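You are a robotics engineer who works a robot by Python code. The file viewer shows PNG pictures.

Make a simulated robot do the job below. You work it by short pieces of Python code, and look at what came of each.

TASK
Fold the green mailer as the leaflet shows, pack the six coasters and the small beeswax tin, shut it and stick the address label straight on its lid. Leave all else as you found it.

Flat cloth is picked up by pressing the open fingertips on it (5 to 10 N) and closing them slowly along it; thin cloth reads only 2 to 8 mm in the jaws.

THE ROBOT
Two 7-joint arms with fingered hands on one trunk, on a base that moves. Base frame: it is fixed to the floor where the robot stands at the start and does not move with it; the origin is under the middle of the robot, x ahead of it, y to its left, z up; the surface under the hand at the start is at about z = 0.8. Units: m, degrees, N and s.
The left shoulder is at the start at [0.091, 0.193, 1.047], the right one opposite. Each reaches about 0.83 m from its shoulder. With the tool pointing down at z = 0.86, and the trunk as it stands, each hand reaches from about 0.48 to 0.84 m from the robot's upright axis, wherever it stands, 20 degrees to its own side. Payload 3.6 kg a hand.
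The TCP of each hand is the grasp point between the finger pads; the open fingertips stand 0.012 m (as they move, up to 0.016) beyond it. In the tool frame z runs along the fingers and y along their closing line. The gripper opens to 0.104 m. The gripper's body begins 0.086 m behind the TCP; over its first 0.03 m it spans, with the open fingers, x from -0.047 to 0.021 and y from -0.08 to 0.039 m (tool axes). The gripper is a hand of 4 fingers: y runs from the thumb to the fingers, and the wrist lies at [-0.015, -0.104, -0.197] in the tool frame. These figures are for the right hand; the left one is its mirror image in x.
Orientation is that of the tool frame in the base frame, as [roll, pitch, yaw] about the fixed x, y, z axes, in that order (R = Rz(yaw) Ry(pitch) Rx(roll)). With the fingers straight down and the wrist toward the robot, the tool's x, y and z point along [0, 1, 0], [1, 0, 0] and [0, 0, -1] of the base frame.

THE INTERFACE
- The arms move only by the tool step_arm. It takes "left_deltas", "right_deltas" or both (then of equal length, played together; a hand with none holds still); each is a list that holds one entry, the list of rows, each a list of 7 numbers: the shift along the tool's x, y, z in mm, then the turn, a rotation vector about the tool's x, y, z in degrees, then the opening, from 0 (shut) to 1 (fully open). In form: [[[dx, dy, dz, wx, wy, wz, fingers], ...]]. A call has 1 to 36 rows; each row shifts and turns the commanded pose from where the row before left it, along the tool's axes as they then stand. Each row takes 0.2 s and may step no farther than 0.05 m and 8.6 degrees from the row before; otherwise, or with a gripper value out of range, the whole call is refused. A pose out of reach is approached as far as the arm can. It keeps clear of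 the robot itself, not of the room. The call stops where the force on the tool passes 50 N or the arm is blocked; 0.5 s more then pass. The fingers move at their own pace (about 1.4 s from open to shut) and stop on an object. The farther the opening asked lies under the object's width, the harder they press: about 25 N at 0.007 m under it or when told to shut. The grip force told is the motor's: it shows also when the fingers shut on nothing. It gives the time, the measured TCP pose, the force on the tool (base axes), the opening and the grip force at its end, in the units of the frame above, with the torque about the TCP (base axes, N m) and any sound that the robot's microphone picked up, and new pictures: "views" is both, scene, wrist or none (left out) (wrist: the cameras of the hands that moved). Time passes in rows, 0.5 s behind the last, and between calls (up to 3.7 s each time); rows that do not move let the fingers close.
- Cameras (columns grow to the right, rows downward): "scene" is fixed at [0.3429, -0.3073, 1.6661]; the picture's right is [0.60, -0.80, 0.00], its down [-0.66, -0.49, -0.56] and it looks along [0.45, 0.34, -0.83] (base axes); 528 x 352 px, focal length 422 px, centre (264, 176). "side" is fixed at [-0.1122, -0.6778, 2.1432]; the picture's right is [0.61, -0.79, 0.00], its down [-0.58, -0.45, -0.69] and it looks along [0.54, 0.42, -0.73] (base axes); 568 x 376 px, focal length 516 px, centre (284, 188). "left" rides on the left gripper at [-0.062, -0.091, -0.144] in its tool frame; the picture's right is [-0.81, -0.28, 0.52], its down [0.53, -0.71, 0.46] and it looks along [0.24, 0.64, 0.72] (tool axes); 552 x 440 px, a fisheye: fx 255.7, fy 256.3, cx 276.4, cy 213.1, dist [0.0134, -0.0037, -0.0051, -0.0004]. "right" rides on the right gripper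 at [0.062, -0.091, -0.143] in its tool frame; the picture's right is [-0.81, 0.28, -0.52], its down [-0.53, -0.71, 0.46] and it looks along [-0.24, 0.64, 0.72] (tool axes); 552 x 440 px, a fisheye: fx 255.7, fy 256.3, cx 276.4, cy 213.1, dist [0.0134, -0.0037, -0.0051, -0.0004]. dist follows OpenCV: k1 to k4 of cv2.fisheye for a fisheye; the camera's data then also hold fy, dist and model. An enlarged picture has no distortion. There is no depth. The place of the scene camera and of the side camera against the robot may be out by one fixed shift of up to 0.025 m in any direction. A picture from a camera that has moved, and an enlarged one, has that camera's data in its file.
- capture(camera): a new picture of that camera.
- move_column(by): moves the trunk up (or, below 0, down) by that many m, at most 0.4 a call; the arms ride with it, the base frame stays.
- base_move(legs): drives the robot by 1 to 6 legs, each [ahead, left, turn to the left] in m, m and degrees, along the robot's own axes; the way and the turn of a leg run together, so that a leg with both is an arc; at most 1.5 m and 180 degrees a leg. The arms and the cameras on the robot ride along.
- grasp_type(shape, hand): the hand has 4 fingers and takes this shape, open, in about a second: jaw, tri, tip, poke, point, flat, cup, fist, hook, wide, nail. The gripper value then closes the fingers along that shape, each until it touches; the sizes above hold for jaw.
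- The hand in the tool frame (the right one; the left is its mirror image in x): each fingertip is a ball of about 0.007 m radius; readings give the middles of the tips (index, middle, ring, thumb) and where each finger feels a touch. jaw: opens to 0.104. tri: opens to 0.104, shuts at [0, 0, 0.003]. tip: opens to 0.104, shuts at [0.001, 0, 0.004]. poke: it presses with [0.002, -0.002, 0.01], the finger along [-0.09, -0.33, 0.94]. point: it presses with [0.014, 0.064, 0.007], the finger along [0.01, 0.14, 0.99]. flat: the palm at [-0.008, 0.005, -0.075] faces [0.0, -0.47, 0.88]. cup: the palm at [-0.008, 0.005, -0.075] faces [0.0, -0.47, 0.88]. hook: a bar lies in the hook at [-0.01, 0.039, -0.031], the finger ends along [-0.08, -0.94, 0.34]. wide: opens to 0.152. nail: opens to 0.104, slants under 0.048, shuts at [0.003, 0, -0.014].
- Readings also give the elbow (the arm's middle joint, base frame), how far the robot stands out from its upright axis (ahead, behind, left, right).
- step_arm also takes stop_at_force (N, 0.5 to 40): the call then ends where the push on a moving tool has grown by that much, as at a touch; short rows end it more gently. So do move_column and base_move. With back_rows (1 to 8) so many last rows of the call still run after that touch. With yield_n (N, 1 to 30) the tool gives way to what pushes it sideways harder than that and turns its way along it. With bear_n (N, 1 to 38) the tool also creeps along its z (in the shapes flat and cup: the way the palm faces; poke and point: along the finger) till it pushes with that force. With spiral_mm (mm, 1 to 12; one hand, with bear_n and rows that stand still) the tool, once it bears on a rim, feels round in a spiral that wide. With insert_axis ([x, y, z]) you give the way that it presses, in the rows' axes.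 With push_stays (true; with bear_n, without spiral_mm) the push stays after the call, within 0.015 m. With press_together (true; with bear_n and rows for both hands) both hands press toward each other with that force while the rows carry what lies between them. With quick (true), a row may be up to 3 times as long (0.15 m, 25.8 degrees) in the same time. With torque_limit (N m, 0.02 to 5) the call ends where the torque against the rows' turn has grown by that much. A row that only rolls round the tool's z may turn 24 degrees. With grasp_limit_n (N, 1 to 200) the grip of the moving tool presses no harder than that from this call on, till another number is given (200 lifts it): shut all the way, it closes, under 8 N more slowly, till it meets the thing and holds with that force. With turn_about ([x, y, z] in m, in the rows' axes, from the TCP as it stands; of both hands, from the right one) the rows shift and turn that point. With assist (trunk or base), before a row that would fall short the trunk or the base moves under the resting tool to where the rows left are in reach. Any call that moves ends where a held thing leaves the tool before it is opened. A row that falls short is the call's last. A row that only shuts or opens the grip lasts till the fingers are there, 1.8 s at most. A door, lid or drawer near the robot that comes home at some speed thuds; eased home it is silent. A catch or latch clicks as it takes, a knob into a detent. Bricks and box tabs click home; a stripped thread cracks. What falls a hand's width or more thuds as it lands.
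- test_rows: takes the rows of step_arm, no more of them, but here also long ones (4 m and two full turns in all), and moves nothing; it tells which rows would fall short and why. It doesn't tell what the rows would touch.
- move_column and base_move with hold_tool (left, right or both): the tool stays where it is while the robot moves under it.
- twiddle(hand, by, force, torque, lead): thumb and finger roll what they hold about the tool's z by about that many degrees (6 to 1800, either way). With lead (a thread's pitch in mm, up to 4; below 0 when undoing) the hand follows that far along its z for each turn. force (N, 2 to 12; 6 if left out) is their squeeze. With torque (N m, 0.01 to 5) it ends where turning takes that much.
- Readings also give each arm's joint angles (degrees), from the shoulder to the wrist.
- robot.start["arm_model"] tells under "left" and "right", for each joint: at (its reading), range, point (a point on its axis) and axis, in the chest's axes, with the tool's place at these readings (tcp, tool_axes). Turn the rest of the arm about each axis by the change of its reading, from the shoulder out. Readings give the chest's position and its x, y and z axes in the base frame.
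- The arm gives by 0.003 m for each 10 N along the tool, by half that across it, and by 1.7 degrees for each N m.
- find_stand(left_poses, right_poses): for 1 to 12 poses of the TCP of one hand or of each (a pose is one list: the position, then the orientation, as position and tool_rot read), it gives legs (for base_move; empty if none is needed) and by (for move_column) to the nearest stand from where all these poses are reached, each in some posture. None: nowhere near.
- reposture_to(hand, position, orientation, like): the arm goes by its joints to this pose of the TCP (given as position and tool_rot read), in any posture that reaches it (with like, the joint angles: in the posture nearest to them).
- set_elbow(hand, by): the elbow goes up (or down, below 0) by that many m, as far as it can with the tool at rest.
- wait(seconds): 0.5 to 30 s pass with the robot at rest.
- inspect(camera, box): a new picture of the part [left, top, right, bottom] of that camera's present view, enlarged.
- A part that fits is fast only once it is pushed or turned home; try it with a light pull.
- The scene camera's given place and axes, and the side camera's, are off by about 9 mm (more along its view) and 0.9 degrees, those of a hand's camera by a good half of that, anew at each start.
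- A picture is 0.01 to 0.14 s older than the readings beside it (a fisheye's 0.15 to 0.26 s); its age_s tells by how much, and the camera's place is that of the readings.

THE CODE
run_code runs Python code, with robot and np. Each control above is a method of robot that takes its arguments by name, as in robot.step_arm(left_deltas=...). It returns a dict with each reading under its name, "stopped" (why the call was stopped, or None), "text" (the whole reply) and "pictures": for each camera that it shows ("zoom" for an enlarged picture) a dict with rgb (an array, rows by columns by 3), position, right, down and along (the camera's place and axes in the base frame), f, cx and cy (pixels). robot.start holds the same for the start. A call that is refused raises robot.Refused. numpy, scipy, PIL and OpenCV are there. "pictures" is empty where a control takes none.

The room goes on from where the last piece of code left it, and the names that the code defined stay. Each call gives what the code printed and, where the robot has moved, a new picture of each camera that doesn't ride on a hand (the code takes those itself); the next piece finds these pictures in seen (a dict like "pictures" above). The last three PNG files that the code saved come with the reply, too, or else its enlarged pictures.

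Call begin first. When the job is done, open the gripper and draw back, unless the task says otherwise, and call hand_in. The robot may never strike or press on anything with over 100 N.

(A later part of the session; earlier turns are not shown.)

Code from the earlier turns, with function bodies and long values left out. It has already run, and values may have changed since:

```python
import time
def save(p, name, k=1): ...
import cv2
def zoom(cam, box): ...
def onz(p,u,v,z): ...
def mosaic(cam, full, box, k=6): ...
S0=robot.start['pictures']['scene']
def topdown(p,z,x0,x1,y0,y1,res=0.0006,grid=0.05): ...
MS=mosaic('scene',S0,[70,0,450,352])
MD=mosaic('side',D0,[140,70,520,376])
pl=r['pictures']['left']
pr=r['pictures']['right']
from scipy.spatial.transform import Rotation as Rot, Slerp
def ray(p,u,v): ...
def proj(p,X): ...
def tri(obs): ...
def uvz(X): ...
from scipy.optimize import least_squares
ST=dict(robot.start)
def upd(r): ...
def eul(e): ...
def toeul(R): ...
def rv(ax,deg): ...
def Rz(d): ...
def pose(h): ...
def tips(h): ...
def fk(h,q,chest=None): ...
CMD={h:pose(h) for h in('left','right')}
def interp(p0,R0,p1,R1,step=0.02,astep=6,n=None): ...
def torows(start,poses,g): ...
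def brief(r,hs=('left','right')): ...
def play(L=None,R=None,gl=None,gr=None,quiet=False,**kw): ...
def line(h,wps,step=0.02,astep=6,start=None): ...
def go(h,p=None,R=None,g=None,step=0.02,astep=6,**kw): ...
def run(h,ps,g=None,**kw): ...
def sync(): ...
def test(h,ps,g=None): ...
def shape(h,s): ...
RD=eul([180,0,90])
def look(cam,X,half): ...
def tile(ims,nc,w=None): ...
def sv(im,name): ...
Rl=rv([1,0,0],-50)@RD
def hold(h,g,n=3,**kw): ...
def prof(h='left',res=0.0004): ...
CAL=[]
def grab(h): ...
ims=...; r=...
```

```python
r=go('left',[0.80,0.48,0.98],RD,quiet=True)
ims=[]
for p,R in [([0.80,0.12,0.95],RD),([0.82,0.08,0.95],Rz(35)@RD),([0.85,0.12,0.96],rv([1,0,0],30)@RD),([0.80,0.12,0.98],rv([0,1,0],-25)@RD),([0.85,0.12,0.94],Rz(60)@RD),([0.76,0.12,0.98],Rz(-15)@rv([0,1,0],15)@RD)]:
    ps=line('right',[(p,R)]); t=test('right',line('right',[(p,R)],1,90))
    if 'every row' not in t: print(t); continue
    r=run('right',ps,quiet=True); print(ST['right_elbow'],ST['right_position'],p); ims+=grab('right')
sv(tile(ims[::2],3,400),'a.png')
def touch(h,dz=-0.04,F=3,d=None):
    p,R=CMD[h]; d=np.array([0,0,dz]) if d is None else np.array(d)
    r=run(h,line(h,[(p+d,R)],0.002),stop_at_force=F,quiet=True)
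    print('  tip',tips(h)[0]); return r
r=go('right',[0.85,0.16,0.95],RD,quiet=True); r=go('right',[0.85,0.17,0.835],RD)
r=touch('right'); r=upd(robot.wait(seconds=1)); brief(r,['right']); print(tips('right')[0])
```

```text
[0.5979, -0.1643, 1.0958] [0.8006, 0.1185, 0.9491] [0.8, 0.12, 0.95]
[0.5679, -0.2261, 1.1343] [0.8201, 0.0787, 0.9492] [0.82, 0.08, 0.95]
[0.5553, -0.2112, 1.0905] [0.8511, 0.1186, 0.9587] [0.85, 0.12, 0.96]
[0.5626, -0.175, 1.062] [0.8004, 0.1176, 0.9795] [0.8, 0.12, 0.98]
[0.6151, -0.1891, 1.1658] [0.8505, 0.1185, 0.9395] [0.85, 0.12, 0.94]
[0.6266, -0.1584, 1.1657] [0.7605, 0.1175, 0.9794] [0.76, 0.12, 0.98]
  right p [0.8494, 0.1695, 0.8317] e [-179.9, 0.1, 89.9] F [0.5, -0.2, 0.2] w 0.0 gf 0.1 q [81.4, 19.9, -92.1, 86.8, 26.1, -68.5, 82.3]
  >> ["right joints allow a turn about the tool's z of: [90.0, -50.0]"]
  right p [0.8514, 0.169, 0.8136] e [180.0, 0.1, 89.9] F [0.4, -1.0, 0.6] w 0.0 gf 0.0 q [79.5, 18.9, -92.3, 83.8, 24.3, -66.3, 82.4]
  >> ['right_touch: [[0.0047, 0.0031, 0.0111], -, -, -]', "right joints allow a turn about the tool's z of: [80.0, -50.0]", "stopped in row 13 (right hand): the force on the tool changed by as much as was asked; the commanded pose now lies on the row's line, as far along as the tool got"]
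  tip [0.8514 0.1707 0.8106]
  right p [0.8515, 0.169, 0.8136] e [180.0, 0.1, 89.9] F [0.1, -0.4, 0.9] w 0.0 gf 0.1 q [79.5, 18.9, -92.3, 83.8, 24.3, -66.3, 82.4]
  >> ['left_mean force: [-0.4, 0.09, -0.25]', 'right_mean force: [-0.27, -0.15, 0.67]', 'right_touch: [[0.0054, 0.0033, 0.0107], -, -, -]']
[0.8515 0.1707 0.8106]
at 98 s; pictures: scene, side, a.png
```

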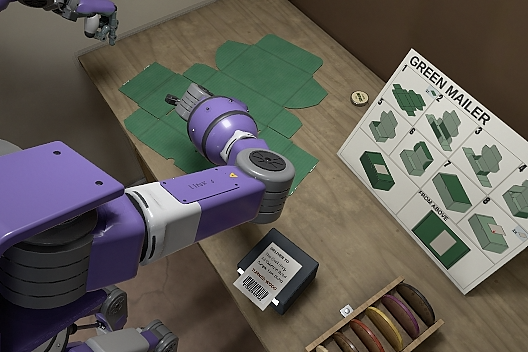

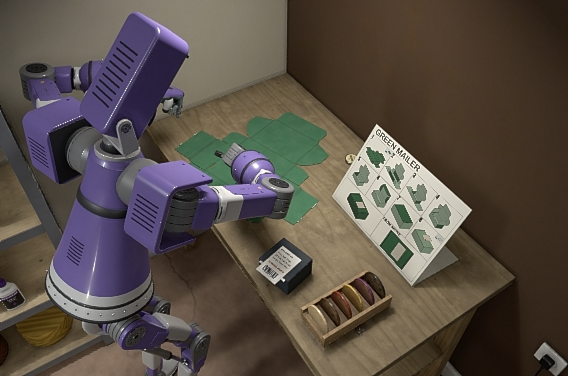

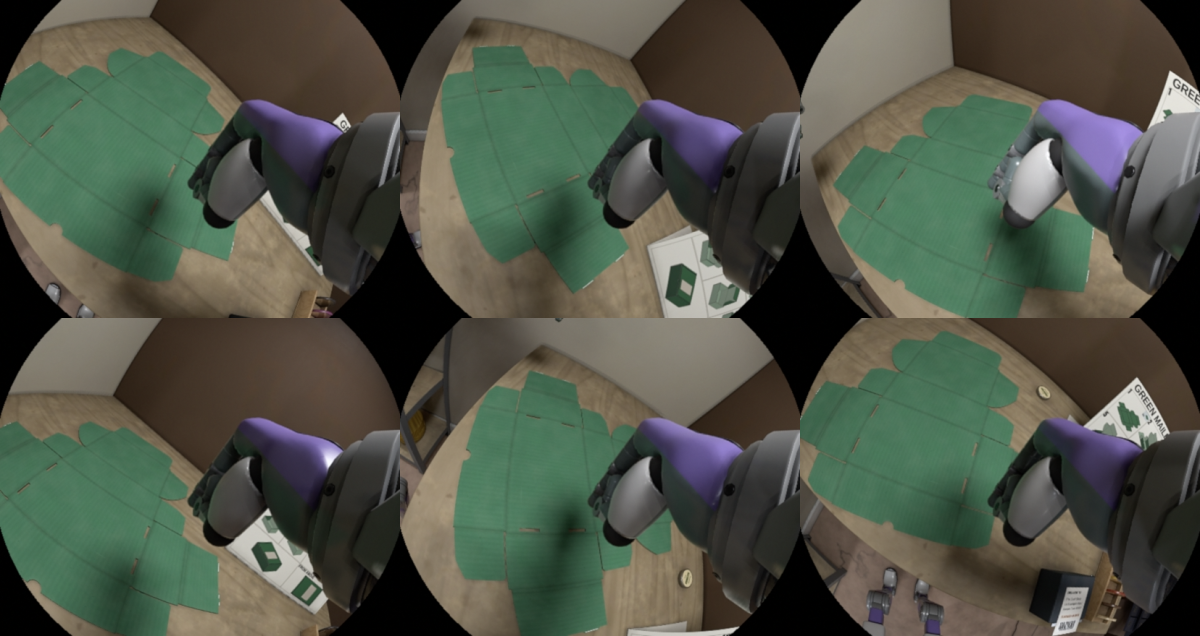

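```python
print(r.keys()); print(r['right_touch'])
def contact(h,r):
    p,R=pose(h); t=r.get(h+'_touch'); out=[]
    if t is None: return out
    for x in t:
        out.append(None if x is None or isinstance(x,str) else p+R@np.array(x))
    return out
go('right',[0.85,0.17,0.84],quiet=True); go('right',[0.76,0.02,0.86],quiet=True); go('right',[0.76,0.02,0.83],quiet=True)
r=touch('right'); r=upd(robot.wait(seconds=1)); brief(r,['right']); print(contact('right',r))
go('right',[0.76,0.02,0.95],quiet=True)
def green(im):
    f=im.astype(np.float32)+8; return np.clip((f[...,1]/f[...,0]-1.0)/0.3,0,1)
B=(0.66,1.32,-0.10,0.62); RES=0.0005
ref=topdown(MS,0.8,*B,RES,0); gref=green(ref)
sv(tile([ref,topdown(CAL[0][3],0.803,*B,RES,0),topdown(CAL[1][2],0.803,*B,RES,0),topdown(CAL[7][2],0.803,*B,RES,0)],2,700),'a.png')
```

```text
dict_keys(['stopped', 'text', 'time', 'left_position', 'left_tool_rot', 'left_wrist_force', 'left_mean force', 'left_ft_torque', 'left_gripper_width', 'left_finger_force', 'left_shape', 'left_fingertips', 'left_joint angles', 'left_elbow', 'right_position', 'right_tool_rot', 'right_wrist_force', 'right_mean force', 'right_ft_torque', 'right_gripper_width', 'right_finger_force', 'right_shape', 'right_fingertips', 'right_touch', 'right_joint angles', 'right_elbow', 'trunk travel left (down, up)', 'robot x, y, heading', 'stands out', 'chest position', 'chest axes', 'pictures'])
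[[0.0054, 0.0033, 0.0107], None, None, None]
  right p [0.7594, 0.0197, 0.8118] e [180.0, 0.0, 89.9] F [0.0, 0.1, 1.3] w 0.0 gf 0.1 q [73.9, 49.5, -94.6, 112.9, 15.4, -63.7, 86.5]
  >> ['right_touch: [[0.0048, 0.0032, 0.011], -, -, -]', "right joints allow a turn about the tool's z of: [110.0, -60.0]", "stopped in row 13 (right hand): the force on the tool changed by as much as was asked; the commanded pose now lies on the row's line, as far along as the tool got"]
  tip [0.7593 0.0221 0.8085]
  right p [0.759, 0.0196, 0.8117] e [-179.9, 0.1, 89.9] F [0.1, 0.0, -0.5] w 0.0 gf 0.0 q [73.9, 49.5, -94.6, 112.9, 15.4, -63.8, 86.5]
  >> ['left_mean force: [-0.24, 0.05, 0.1]', 'right_mean force: [-0.16, 0.09, 0.38]']
[]
at 108 s; pictures: scene, side, a.png
```

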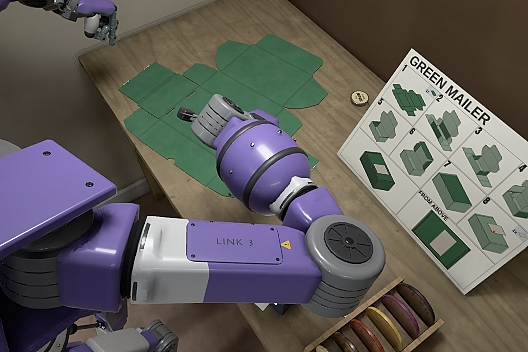

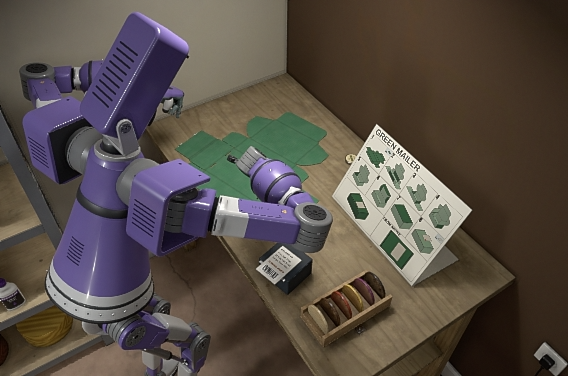

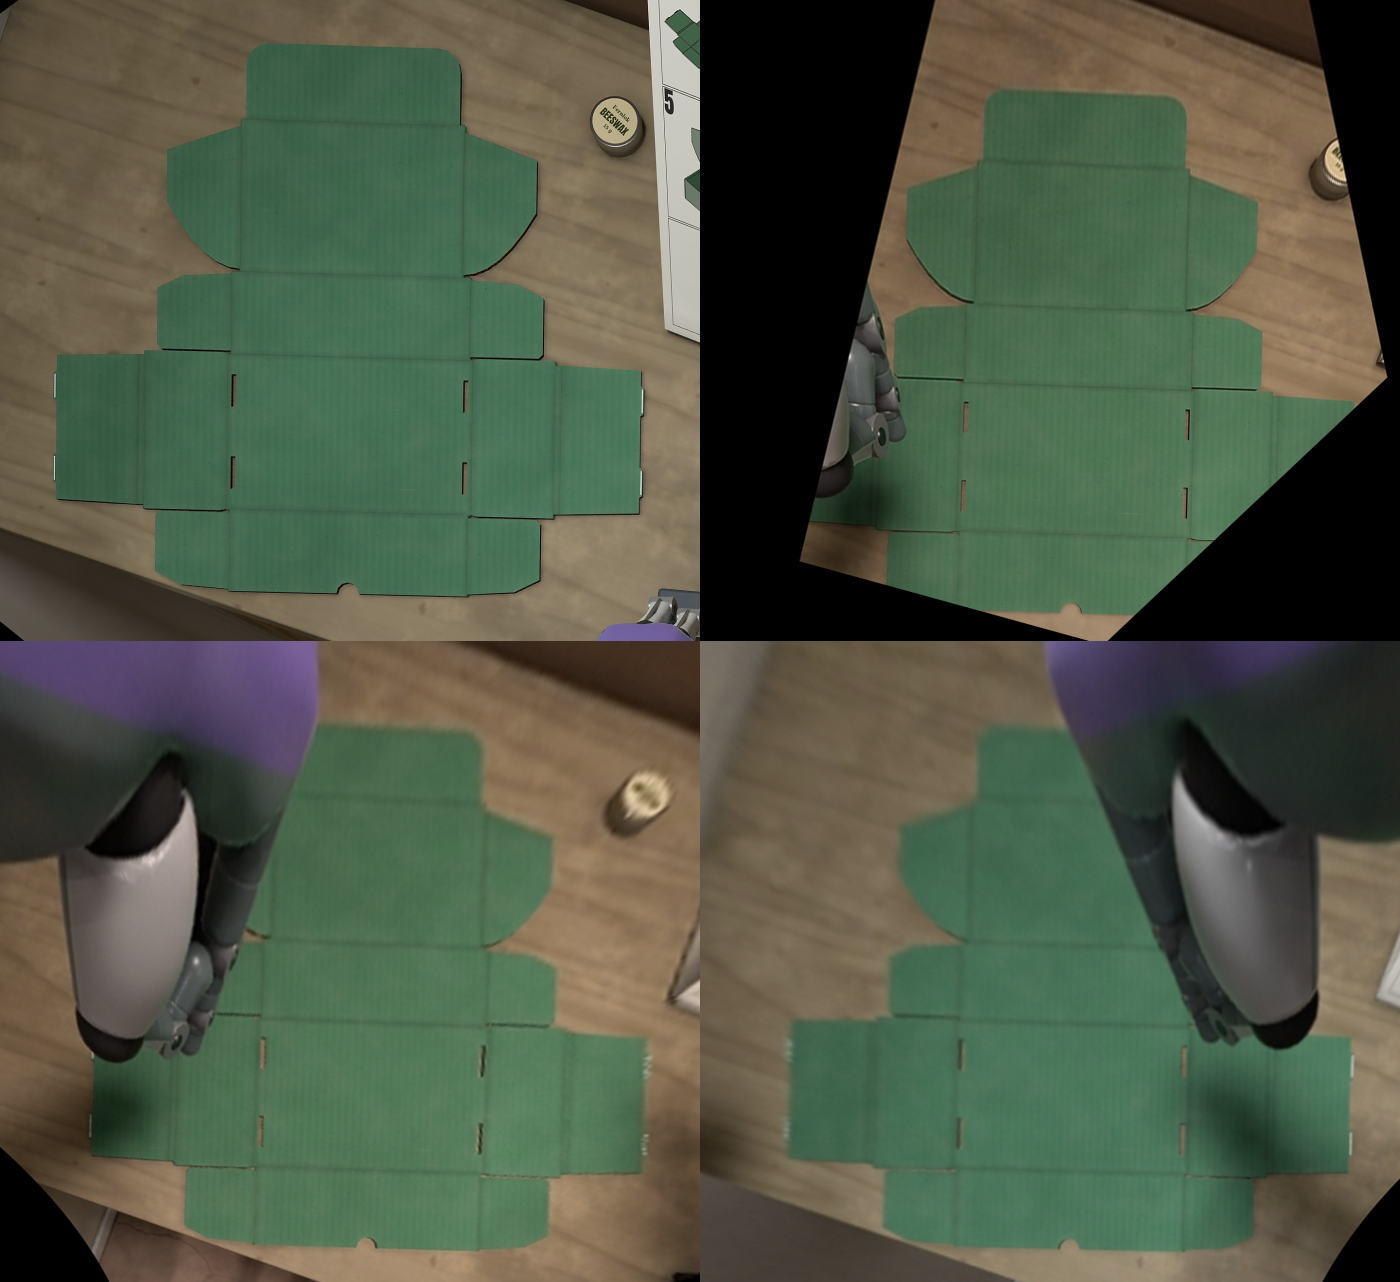

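```python
k=ref.shape[1]/700
LM=np.array([[233,390],[233,472],[466,396],[465,478],[348,590],[57,355],[57,498],[642,372],[640,513],[157,570],[540,580],[157,290],[544,298],[167,150],[538,161],[246,122],[464,128],[254,50],[455,55],[232,272],[470,277],[157,350],[544,362],[156,510],[541,520]])*k
def px2w(uv,z): return np.array([B[1]-uv[1]*RES,B[3]-uv[0]*RES,z])
views=[('scene',None,MS),('side',None,MD)]+[(h,ps,p) for h,ps,p,z in CAL]+[(h,ps,z) for h,ps,p,z in CAL]+[('left',(np.array(robot.start['left_position']),eul(robot.start['left_tool_rot'])),pl),('right',(np.array(robot.start['right_position']),eul(robot.start['right_tool_rot'])),pr)]
CP={c:np.zeros(6) for c in('scene','side','left','right')}
CAMT={'left':np.array([-0.062,-0.091,-0.144]),'right':np.array([0.062,-0.091,-0.143])}
def corr(p,cam,R=None,par=None):
    par=CP[cam] if par is None else par
    q=dict(p); dR=Rot.from_rotvec(par[3:]).as_matrix(); t=par[:3]
    if cam in('left','right'):
        if R is None: R=pose(cam)[1]
        dR=R@dR@R.T; t=R@t
    q['position']=np.array(p['position'])+t
    for a in('right','down','along'): q[a]=dR@np.array(p[a])
    return q
ZC=0.8022
def match(Xs,srch,thr):
    obs=[]; hs=44
    for vi,(cam,ps,p) in enumerate(views):
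        pc=corr(p,cam,None if ps is None else ps[1])
        for li,X in enumerate(Xs):
            n=hs+srch; g=np.arange(-n,n+1)*RES
            Y,XX=np.meshgrid(X[1]-g,X[0]-g); uv=proj(pc,np.stack([XX,Y,np.full_like(Y,ZC)],-1)).astype(np.float32)
            H,W=p['rgb'].shape[:2]; c=uv[srch:-srch,srch:-srch]
            if c.min()<0 or c[...,0].max()>W or c[...,1].max()>H: continue
            im=cv2.GaussianBlur(green(cv2.remap(p['rgb'],uv[...,0],uv[...,1],cv2.INTER_CUBIC)),(0,0),2)
            u,v=np.round(LM[li]).astype(int); T=cv2.GaussianBlur(gref,(0,0),2)[v-hs:v+hs+1,u-hs:u+hs+1] if 0 else GB[v-hs:v+hs+1,u-hs:u+hs+1]
            res=cv2.matchTemplate(im,T,cv2.TM_CCOEFF_NORMED); _,mx,_,loc=cv2.minMaxLoc(res)
            if mx>(thr if li>3 else thr-0.3) and 0<loc[0]<2*srch and 0<loc[1]<2*srch: obs.append((vi,li,uv[loc[1]+hs,loc[0]+hs].astype(float)))
    return obs
GB=cv2.GaussianBlur(gref,(0,0),2)
Xs=np.array([px2w(np.round(l),ZC) for l in LM])
CP['scene'][:3]=[-0.025,0,0]
Xs[:,0]-=0.025
def solve(obs,Xs,extra=None):
    cams=list(CP)
    def f(x):
        P={c:x[6*i:6*i+6] for i,c in enumerate(cams)}; XY=x[24:].reshape(-1,2); out=[]
        pcs=[corr(p,cam,None if ps is None else ps[1],P[cam]) for cam,ps,p in views]
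        for vi,pc in enumerate(pcs):
            o=[(li,uv) for v,li,uv in obs if v==vi]
            if not o: continue
            X=np.c_[XY[[a for a,b in o]],np.full(len(o),ZC)]
            e=(proj(pc,X)-np.array([b for a,b in o]))/pc['f']*np.linalg.norm(X-pc['position'],axis=1)[:,None]
            out.append(e.ravel()/0.0007)
        for c in cams:
            s=(0.02,0.016) if c in('scene','side') else (0.005,0.009)
            out.append(P[c][:3]/s[0]); out.append(P[c][3:]/s[1])
        return np.concatenate(out)
    x0=np.concatenate([CP[c] for c in cams]+[Xs[:,:2].ravel()])
    s=least_squares(f,x0,loss='soft_l1',x_scale=0.001,max_nfev=30)
    for i,c in enumerate(cams): CP[c]=s.x[6*i:6*i+6].copy()
    print(len(obs),'median err mm',np.median(np.abs(s.fun))*0.7, np.percentile(np.abs(s.fun),90)*0.7)
    return np.c_[s.x[24:].reshape(-1,2),np.full(len(Xs),ZC)]
t0=time.time()
for srch,thr in[(50,0.9),(16,0.9),(8,0.9)]:
    obs=match(Xs,srch,thr); Xs=solve(obs,Xs)
for c in CP: print(c,CP[c][:3]*1000,np.degrees(CP[c][3:]))
print(time.time()-t0)
B2=(0.64,1.30,-0.10,0.62)
sv(topdown(corr(MS,'scene'),ZC,*B2,0.0005),'a.png')
```

```text
408 median err mm 1.507711249578794 14.845955566287419
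252 median err mm 0.5249555475222597 1.7738539286843291
386 median err mm 0.6165147174204875 1.6633985307835295
scene [  5.1522   4.1806 -17.8332] [-0.6321  0.5878 -0.4743]
side [ 13.5859   3.1666 -13.7453] [-0.5507 -0.1361 -0.0977]
left [-1.6755  4.7843 -0.7145] [-0.2191 -0.3834 -0.0651]
right [-3.0058 -1.1316 -2.2744] [ 0.2044 -0.5226  0.3724]
32.04176664352417
at 108 s; pictures: a.png
```

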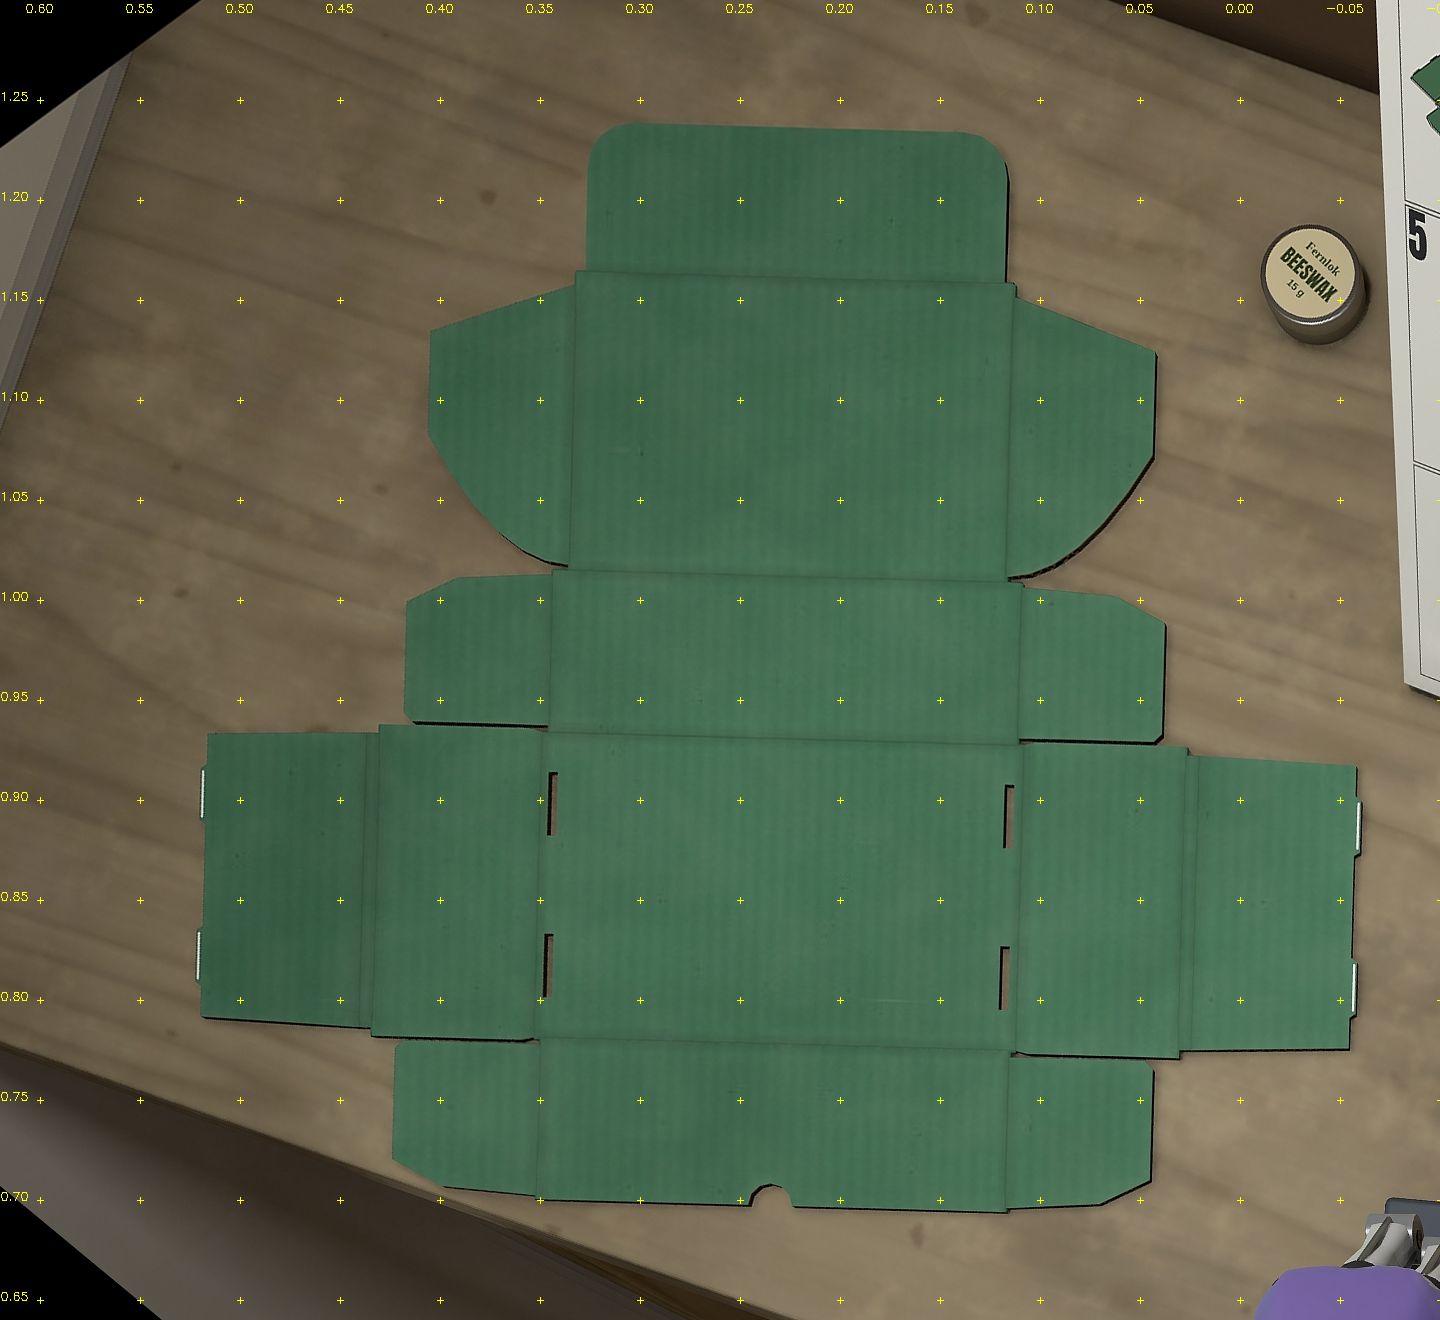

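```python
ZT=0.8008
BOX={'c':np.array([0.8545,0.2293]),'yaw':-1.55}
def BR(): return Rz(BOX['yaw'])
def bw(x,y,z=0): return np.array([BOX['c'][0],BOX['c'][1],ZT])+BR()@np.array([x,y,z])/1000
def wb(X): return (np.asarray(X)-np.array([BOX['c'][0],BOX['c'][1],ZT]))@BR()*1000
PAN={'base':(None,None,None,[(-76.5,-120),(76.5,-120),(76.5,120),(-76.5,120)]),
 'F':('base',(-76.5,0),(0,1),[(-76.5,-117.8),(-76.5,117.8),(-157.5,117.8),(-157.5,11),(-148,5),(-148,-5),(-157.5,-11),(-157.5,-117.8)]),
 'B':('base',(76.5,0),(0,-1),[(76.5,-117.8),(76.5,117.8),(157.5,117.8),(157.5,-117.8)]),
 'lid':('B',(157.5,0),(0,-1),[(157.5,-109.7),(157.5,109.7),(307.5,109.7),(307.5,-109.7)]),
 'T':('lid',(307.5,0),(0,-1),[(307.5,-105),(307.5,105),(360,105),(376,99),(382,83),(382,-83),(376,-99),(360,-105)])}
for s,n in((1,'l'),(-1,'r')):
    PAN['F'+n]=('F',(0,s*117.8),(s,0),[(-79.5,s*117.8),(-79.5,s*189.5),(-141,s*189.5),(-153,s*165),(-155.5,s*117.8)])
    PAN['B'+n]=('B',(0,s*117.8),(s,0),[(79.5,s*117.8),(79.5,s*189.5),(139,s*189.5),(152,s*165),(155.5,s*117.8)])
    PAN['W'+n]=('lid',(0,s*109.7),(s,0),[(160,s*109.7),(163,s*125),(173,s*142),(192,s*161),(222,s*182),(274,s*182),(300,s*109.7)])
    PAN['S'+n]=('base',(0,s*120),(s,0),[(-78,s*120),(78,s*120),(78,s*201.5),(-78,s*201.5)])
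    PAN['R'+n]=('S'+n,(0,s*201.5),(s,0),[(-74,s*201.5),(74,s*201.5),(74,s*207.5),(-74,s*207.5)])
    PAN['I'+n]=('R'+n,(0,s*207.5),(s,0),[(-74,s*207.5),(74,s*207.5),(71,s*286.5),(-71,s*286.5)])
ANG={k:0.0 for k in PAN}
def ptf(name,A=None):
    A=ANG if A is None else A
    par,c,ax,_=PAN[name]
    if par is None: return np.eye(3),np.zeros(3)
    R,t=ptf(par,A); c=np.array([c[0],c[1],1.0]); Ri=rv([ax[0],ax[1],0],A[name])
    return R@Ri, R@(c-Ri@c)+t
def ppt(name,x,y,z=1.0,**A):
    R,t=ptf(name,{**ANG,**A}); return R@np.array([x,y,z])+t
def poly(name,A=None):
    R,t=ptf(name,A); return np.array([bw(*(R@np.array([x,y,1.0])+t)) for x,y in PAN[name][3]])
def overlay(p,names=None,col=(255,255,0)):
    im=p['rgb'].copy()
    for n in (names or PAN):
        P=poly(n); P=np.concatenate([np.linspace(P[i],P[(i+1)%len(P)],8) for i in range(len(P))])
        if ((P-p['position'])@p['along']).min()<0.01: continue
        cv2.polylines(im,[np.round(proj(p,P)*16).astype(np.int32)],True,col,1,cv2.LINE_AA,4)
    return im
def cap(cam): return corr(robot.capture(camera=cam)['pictures'][cam],cam)
def look(cam,X,half):
    p=cap(cam); u,v=proj(p,X); H,W=p['rgb'].shape[:2]
    hv=half*H/W if cam in('scene','side') else half
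    u=np.clip(u,half,W-half); v=np.clip(v,hv,H-hv)
    return corr(zoom(cam,[float(u-half),float(v-hv),float(u+half),float(v+hv)]),cam)
def HR(yaw=0,pitch=0,roll=0):
    # box-aligned hand: yaw about z; pitch>0 tilts the fingers forward (away from wrist); roll>0 tilts them to the hand's left
    return BR()@Rz(yaw)@rv([0,1,0],-pitch)@rv([1,0,0],roll)@RD
sv(overlay(corr(mosaic('scene',S0,[110,25,330,205],4),'scene')),'a.png')
Rl=HR(-65,5)
r=go('left',bw(-45,70,120),Rl,quiet=True); r=go('left',bw(-45,70,25),quiet=True); r=touch('left')
r=run('left',[CMD['left']]*8,bear_n=7,push_stays=True); print(wb(tips('left')[0]),ST['left_elbow'])
shape('right','nail'); hold('right',0.4,8); print(ST['right_fingertips'])
r=go('right',bw(-145,-45,100),HR(0,5),quiet=True); r=go('right',bw(-145,-45,15))
print(wb(tips('right')))
sv(tile([look('right',bw(-157,-45,0),70),look('left',bw(-157,-45,10),70)],2),'b.png')
```

```text
left p [0.813, 0.3023, 0.8139] e [175.1, -0.4, 23.6] F [0.0, -0.4, 0.6] w 0.0 gf 0.0 q [80.1, 45.7, -91.7, 82.7, 104.8, -30.5, -49.4]
  >> ['left_touch: [[-0.0057, 0.0031, 0.0111], -, -, -]', "left joints allow a turn about the tool's z of: [130.0, 0.0]", "stopped in row 9 (left hand): the force on the tool changed by as much as was asked; the commanded pose now lies on the row's line, as far along as the tool got"]
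  tip [0.8112 0.3012 0.8104]
  left p [0.813, 0.3026, 0.8137] e [174.9, -0.3, 23.7] F [-0.8, 1.0, 8.1] w 0.0 gf 0.0 q [79.7, 45.7, -91.2, 82.5, 105.2, -30.5, -50.0]
  >> ['left_mean force: [-0.54, 0.09, 6.66]', 'left_still pressing with: 7', 'left_touch: [[-0.0057, 0.0025, 0.0104], -, -, -]', 'right_mean force: [-0.06, 0.08, -0.02]', "left joints allow a turn about the tool's z of: [120.0, 0.0]"]
[-45.2176  70.9812   9.4029] [0.5642, 0.5645, 1.1299]
[[0.0014, 0.0274, -0.0139], [-0.009, -0.003, -0.0465], [-0.0247, -0.0075, -0.055], [0.0017, -0.0297, -0.0157]]
  right p [0.7069, 0.1857, 0.814] e [175.2, -0.1, 88.3] F [0.1, -0.5, 0.0] w 0.0418 gf 0.1 q [71.3, 21.5, -100.0, 111.1, 6.3, -89.7, 100.8]
  >> ['left_still pressing with: 7', 'left_touch: [[-0.0077, -0.0069, 0.0072], -, -, -]', "right joints allow a turn about the tool's z of: [80.0, -100.0]"]
[[-120.2224  -46.2731   29.3464]
 [-153.2709  -56.6389   59.2701]
 [-158.5075  -72.3393   67.3363]
 [-177.2717  -45.8186   26.3627]]
at 125 s; pictures: scene, side, a.png, b.png
```

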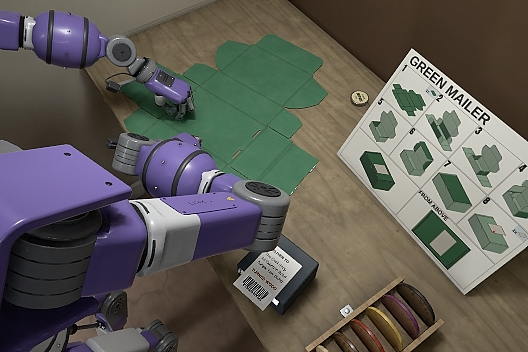

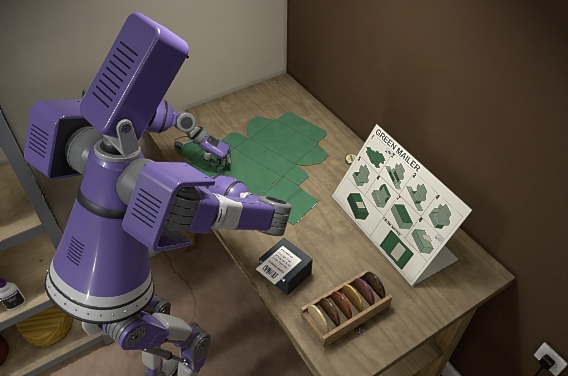

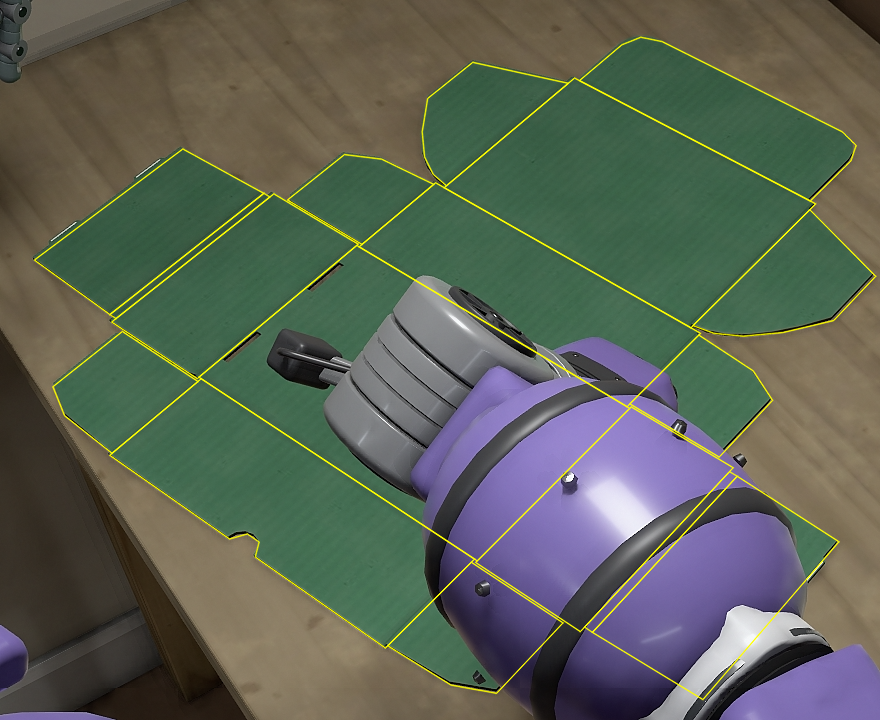

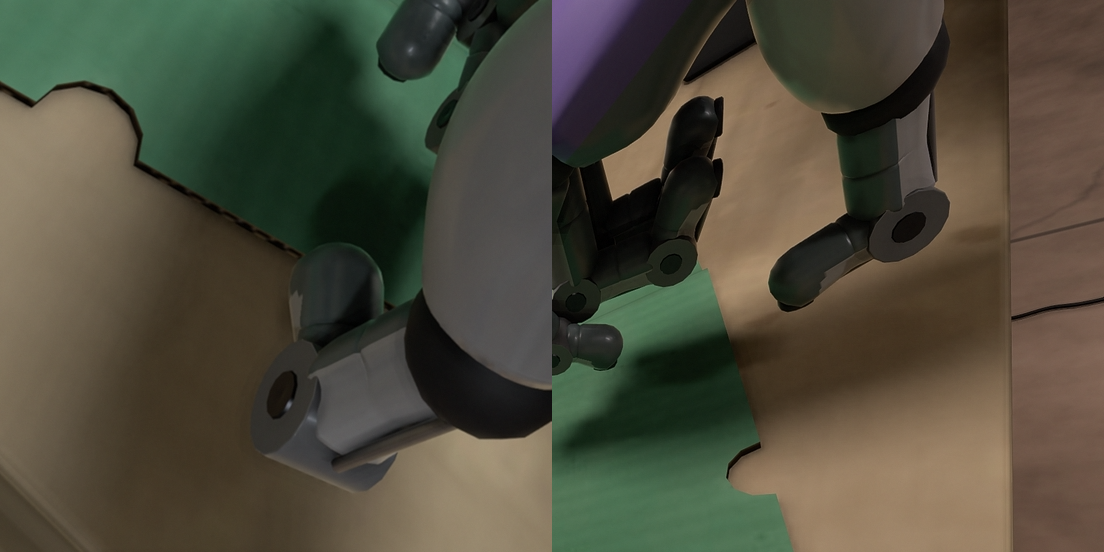

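```python
r=touch('right',-0.025,2); print(wb(tips('right')),wb(pose('right')[0]))
ims=[look('left',tips('right')[3],35)]
for i in range(3):
    p,R=CMD['right']
    r=run('right',line('right',[(p+BR()@[0.007,0,0],R)],0.002),bear_n=2.5); print(wb(tips('right')[3]),wb(tips('left')[0]))
    ims.append(look('left',tips('right')[3],35))
sv(tile(ims,2),'a.png')
```

```text
right p [0.7078, 0.187, 0.7953] e [175.2, -0.2, 88.3] F [0.2, 0.5, -0.3] w 0.0419 gf 0.1 q [70.4, 20.8, -101.6, 107.9, 4.9, -87.2, 102.2]
  >> ['left_still pressing with: 7', 'left_touch: [[-0.0075, -0.007, 0.0082], -, -, -]', "right joints allow a turn about the tool's z of: [50.0, -100.0]", "stopped in row 13 (right hand): the force on the tool changed by as much as was asked; the commanded pose now lies on the row's line, as far along as the tool got"]
  tip [0.734  0.1876 0.8114]
[[-119.3579  -44.9775   10.6488]
 [-152.4066  -55.3954   40.5542]
 [-157.6432  -71.1099   48.593 ]
 [-176.4073  -44.5177    7.6656]] [-145.5021  -46.2527   -5.5   ]
  right p [0.7138, 0.1863, 0.7954] e [175.2, -0.1, 88.3] F [-0.6, -0.6, 1.7] w 0.0419 gf 0.1 q [70.6, 20.7, -101.0, 106.8, 5.5, -86.2, 101.5]
  >> ['left_still pressing with: 7', 'left_touch: [[-0.0069, -0.0071, 0.0072], -, -, -]', 'right_touch: [-, -, -, [-0.0012, -0.0316, -0.0071]]', "right joints allow a turn about the tool's z of: [90.0, -100.0]"]
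[-170.3905  -45.0322    7.7627] [-49.4458  76.9462  10.5561]
  right p [0.7202, 0.1867, 0.796] e [175.2, 0.0, 88.3] F [-1.9, 0.7, 0.8] w 0.0417 gf 0.1 q [70.9, 20.8, -100.6, 106.1, 5.9, -85.4, 100.9]
  >> ['left_still pressing with: 7', 'left_touch: [[-0.0068, -0.0057, 0.0083], -, -, -]', 'right_touch: [-, -, -, [-0.0016, -0.0253, -0.0068]]', "right joints allow a turn about the tool's z of: [90.0, -360.0]"]
[-164.0036  -44.4362    8.3597] [-50.9681  78.4398  10.3625]
  right p [0.7271, 0.1854, 0.7947] e [175.2, 0.0, 88.4] F [-2.7, -0.5, 0.3] w 0.0421 gf 0.1 q [71.2, 20.8, -100.1, 105.1, 6.3, -84.4, 100.3]
  >> ['left_still pressing with: 7', 'left_touch: [[-0.008, -0.0061, 0.0081], -, -, -]', 'right_touch: [-, -, -, [-0.0018, -0.0231, -0.0067]]', "right joints allow a turn about the tool's z of: [100.0, -360.0]"]
[-155.4949  -44.8044    6.1887] [-48.5079  75.7124  10.2967]
at 131 s; pictures: scene, side, a.png
```

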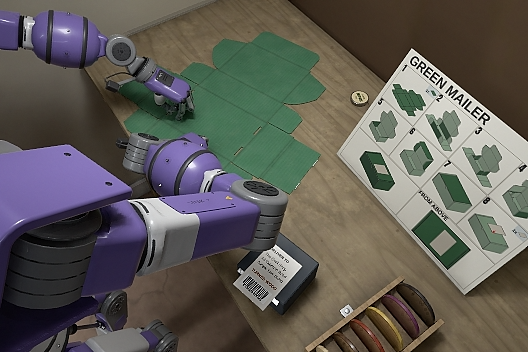

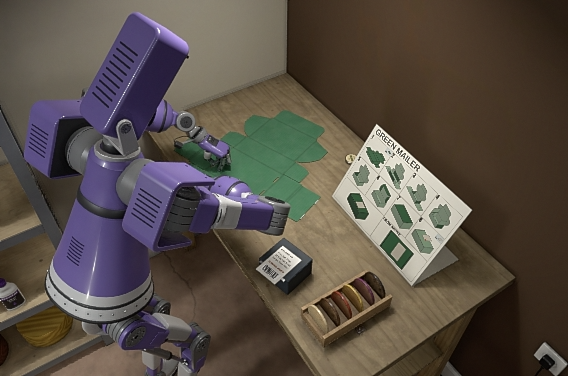

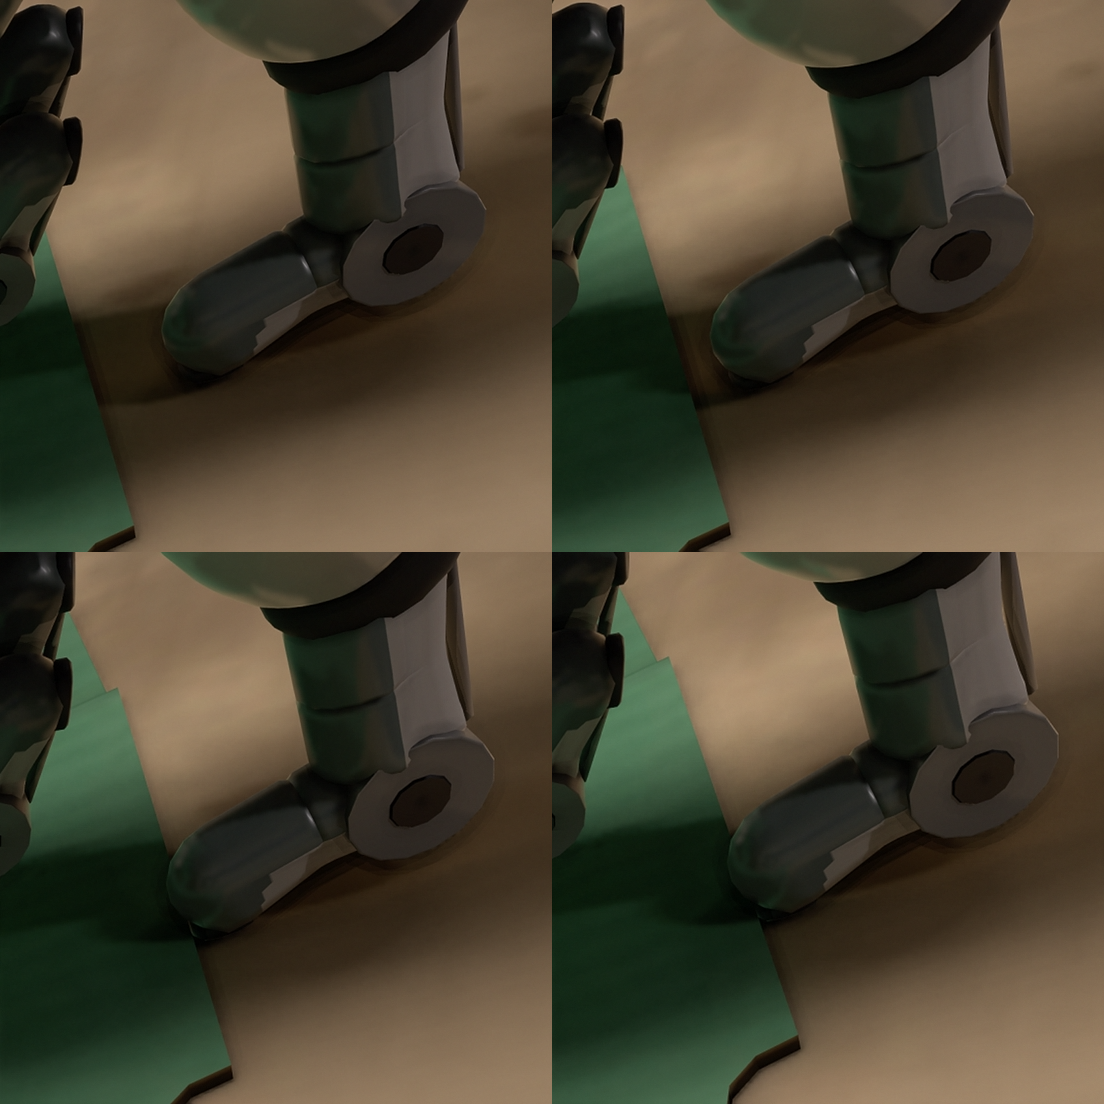

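```python
ims=[]
for i in range(4):
    p,R=CMD['right']
    r=run('right',line('right',[(p+BR()@[0.0012,0,0.003],R)],0.001)); print(wb(tips('right')[3]),wb(tips('left')[0]))
    ims.append(look('left',tips('right')[3],35))
sv(tile(ims,2),'a.png')
```

```text
right p [0.7298, 0.1868, 0.798] e [175.1, 0.0, 88.3] F [-2.6, -1.1, -0.4] w 0.0424 gf 0.0 q [71.4, 20.8, -99.8, 105.2, 6.5, -84.5, 100.0]
  >> ['left_still pressing with: 7', 'left_touch: [[-0.0054, -0.0061, 0.0075], -, -, -]', 'right_touch: [-, -, -, [-0.0017, -0.0228, -0.0075]]', "right joints allow a turn about the tool's z of: [90.0, -90.0]"]
[-153.3546  -44.3793   10.599 ] [-48.9655  76.1809   9.7449]
  right p [0.7316, 0.1845, 0.8021] e [175.0, -0.1, 88.3] F [-0.3, 0.7, 0.5] w 0.0419 gf 0.0 q [71.7, 21.0, -99.4, 105.6, 6.9, -84.6, 99.7]
  >> ['left_still pressing with: 7', 'left_touch: [[-0.006, -0.006, 0.0075], -, -, -]', "right joints allow a turn about the tool's z of: [90.0, -90.0]"]
[-150.8321  -44.9553   14.9125] [-48.8707  76.071    9.6529]
  right p [0.7333, 0.1866, 0.8029] e [175.1, 0.0, 88.3] F [0.0, -0.1, 0.3] w 0.0417 gf 0.0 q [71.9, 21.0, -99.2, 105.7, 7.2, -84.8, 99.4]
  >> ['left_still pressing with: 7', 'left_touch: [[-0.0056, -0.0067, 0.0079], -, -, -]', "right joints allow a turn about the tool's z of: [90.0, -90.0]"]
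[-149.3487  -44.1859   14.3375] [-48.138   75.578   10.7409]
  right p [0.7339, 0.1856, 0.8078] e [175.1, 0.0, 88.3] F [0.7, 0.0, -0.2] w 0.0417 gf 0.0 q [72.2, 21.2, -98.9, 106.1, 7.6, -85.1, 99.1]
  >> ['left_still pressing with: 7', 'left_touch: [[-0.0066, -0.0056, 0.0079], -, -, -]', "right joints allow a turn about the tool's z of: [90.0, -90.0]"]
[-148.7218  -45.1693   19.2375] [-48.095   78.0868   9.8502]
at 136 s; pictures: scene, side, a.png
```

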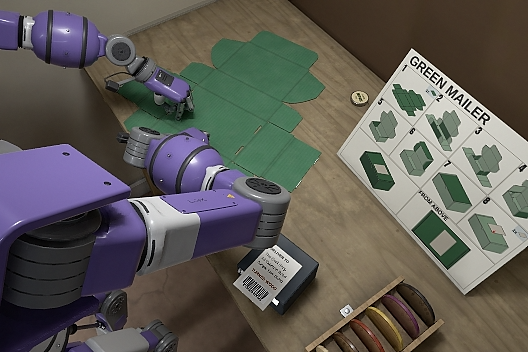

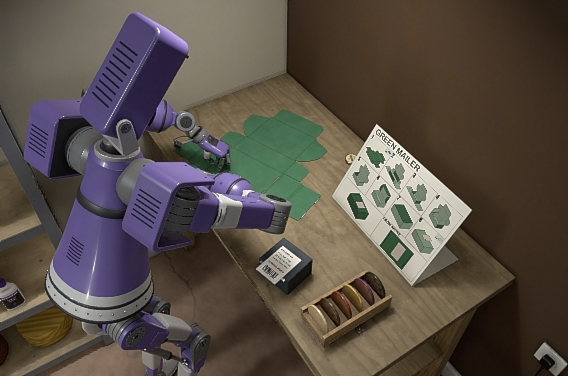

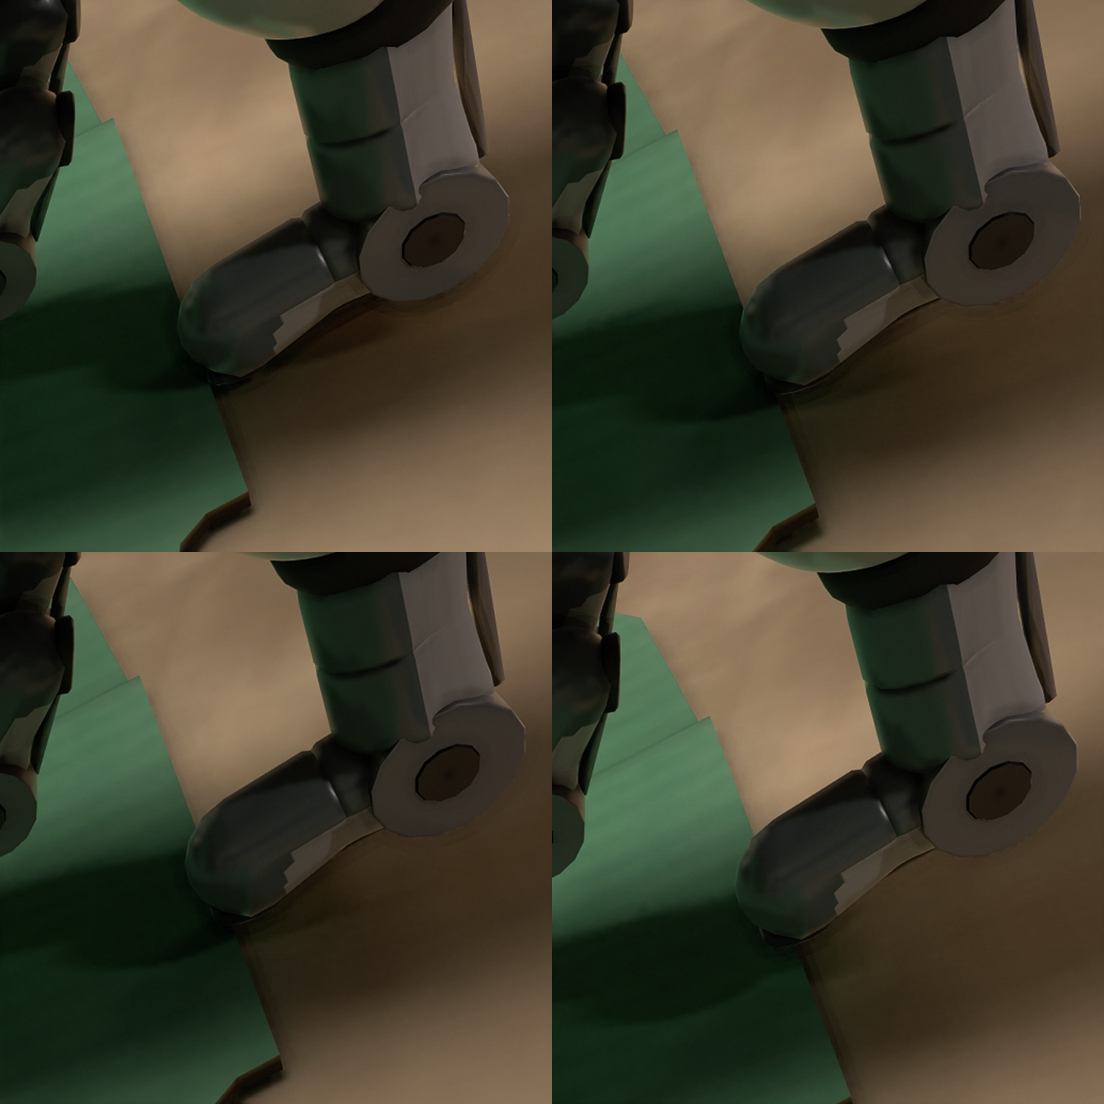

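```python
def lab(p):
    if 'lab' not in p:
        f=np.log(cv2.GaussianBlur(p['rgb'],(0,0),1.0).astype(np.float32)+12)
        p['lab']=np.dstack([f[...,1]*1.0,(f[...,1]-f[...,0])*3.0])
    return p['lab']
from scipy.ndimage import map_coordinates
def inpoly(pts,P):
    x,y=pts[:,0],pts[:,1]; ins=np.zeros(len(pts),bool)
    for i in range(len(P)):
        (x0,y0),(x1,y1)=P[i],P[(i+1)%len(P)]
        if y0!=y1: ins^=((y0>y)!=(y1>y))&(x<(x1-x0)*(y-y0)/(y1-y0)+x0)
    return ins
def samples(names=None,ds=8):
    out=[]
    for n in (names or PAN):
        if n[0]=='R': continue
        P=np.array(PAN[n][3],float)
        for i in range(len(P)):
            a,b=P[i],P[(i+1)%len(P)]; L=np.linalg.norm(b-a)
            if L<15: continue
            for s in np.arange(4,L-3,ds): out.append((n,a+(b-a)*s/L,(b-a)/L))
    return out
def spos(S,A,c,yaw,off=0):
    T={n:ptf(n,A) for n in set(s[0] for s in S)}; X=np.zeros((len(S),3))
    nm=np.array([s[0] for s in S]); Q=np.array([s[1]+off*s[2] for s in S])
    for n,(R,t) in T.items():
        m=nm==n; X[m]=np.c_[Q[m],np.ones(m.sum())]@R.T+t
    return np.array([c[0],c[1],ZT])+X@Rz(yaw).T/1000
def visible(X,o):
    vis=np.ones(len(X),bool); Xb=wb(X); ob=wb(o)
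    for n in PAN:
        R,t=ptf(n); a=(Xb-t)@R; b=(ob-t)@R
        s=(1-a[:,2])/(b[2]-a[:,2]+1e-9); hit=a+(b-a)*s[:,None]
        vis&=~((s*np.linalg.norm(b-a,axis=1)>6)&(s<1)&inpoly(hit[:,:2],PAN[n][3]))
    return vis
def fit(pics,free=(),pos=True,ranges=(15,8,4,2.5),names=None,verbose=True):
    S=samples(names)
    for rg in ranges:
        X=spos(S,ANG,BOX['c'],BOX['yaw']); X2=spos(S,ANG,BOX['c'],BOX['yaw'],1.0); D=[]
        for p in pics:
            uv=proj(p,X); t=proj(p,X2)-uv; t/=np.linalg.norm(t,axis=1)[:,None]+1e-9; nr=np.c_[-t[:,1],t[:,0]]
            sc=p['f']/np.linalg.norm(X-p['position'],axis=1)/1000
            s=np.linspace(-rg,rg,41); Q=uv[:,None]+nr[:,None]*(s[None,:,None]*sc[:,None,None]); H,W=p['rgb'].shape[:2]
            ok=visible(X,p['position'])&(Q.min((1,2))>1)&(Q[...,0].max(1)<W-2)&(Q[...,1].max(1)<H-2)
            L=lab(p); dl=nr[:,None]*np.maximum(1.5,0.8*sc)[:,None,None]
            g=lambda Q:np.stack([map_coordinates(L[...,c],[Q[...,1],Q[...,0]],order=1) for c in(0,1)],-1)
            a,b=g(Q+dl),g(Q-dl); G=np.linalg.norm(a-b,axis=-1)*(np.maximum(a[...,1],b[...,1])>0.55)
            j=G.argmax(1); ok&=(G.max(1)>0.12)&(j>0)&(j<40)
            D.append((p,ok,Q[np.arange(len(S)),j][ok],nr[ok],sc[ok]))
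        x0=np.array(([BOX['c'][0]*1000,BOX['c'][1]*1000,BOX['yaw']] if pos else [])+[ANG[k] for k in free])
        def un(x):
            c,y=((x[:2]/1000,x[2]) if pos else (BOX['c'],BOX['yaw'])); A=dict(ANG); A.update(zip(free,x[3 if pos else 0:])); return A,c,y
        def f(x):
            X=spos(S,*un(x)); return np.concatenate([((proj(p,X[ok])-q)*nr).sum(1)/sc for p,ok,q,nr,sc in D]+[(x-x0)*0.05])
        s=least_squares(f,x0,loss='cauchy',f_scale=max(0.7,rg/4),max_nfev=15)
        A,c,y=un(s.x); ANG.update(A); BOX['c']=np.array(c); BOX['yaw']=float(y)
    if verbose: print('fit',BOX,{k:round(float(ANG[k]),1) for k in free},'n',len(s.fun),'inl',int((abs(s.fun)<1).sum()))
def fixed(half=(130,100),X=None):
    X=bw(40,0,40) if X is None else X
    return [look('scene',X,half[0]),look('side',X,half[1])]
play(L=line('left',[(bw(-45,70,40),None),(bw(-60,200,150),None)]),R=line('right',[(CMD['right'][0]+[0,0,0.03],None),(bw(-145,-45,60),None)]),quiet=True)
BOX['yaw']=3; BOX['c']=BOX['c']+[0.005,0.003]
pics=fixed((150,110))+[cap('left')]; fit(pics)
sv(tile([overlay(p) for p in pics],2),'a.png')
ims=[]
for g in(0.4,0.5,0.6,0.7):
    hold('right',g,6); print(g,ST['right_fingertips']); ims.append(look('right',pose('right')[0]+[0,0,0.015],110))
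sv(tile(ims,2,450),'b.png')
```

```text
fit {'c': array([0.8623, 0.2355]), 'yaw': 1.6998792618351868} {} n 747 inl 414
0.4 [[0.0014, 0.0274, -0.0139], [-0.009, -0.003, -0.0465], [-0.0247, -0.0075, -0.055], [0.0017, -0.0282, -0.0147]]
0.5 [[-0.0004, 0.0333, -0.0114], [-0.009, -0.003, -0.0465], [-0.0247, -0.0075, -0.055], [0.0005, -0.0336, -0.0117]]
0.6 [[-0.0002, 0.0373, -0.0042], [-0.009, -0.003, -0.0465], [-0.0247, -0.0075, -0.055], [0.0002, -0.0394, -0.0038]]
0.7 [[0.0, 0.0442, 0.0043], [-0.009, -0.003, -0.0465], [-0.0247, -0.0075, -0.055], [-0.0001, -0.0451, 0.0032]]
at 145 s; pictures: scene, side, a.png, b.png
```

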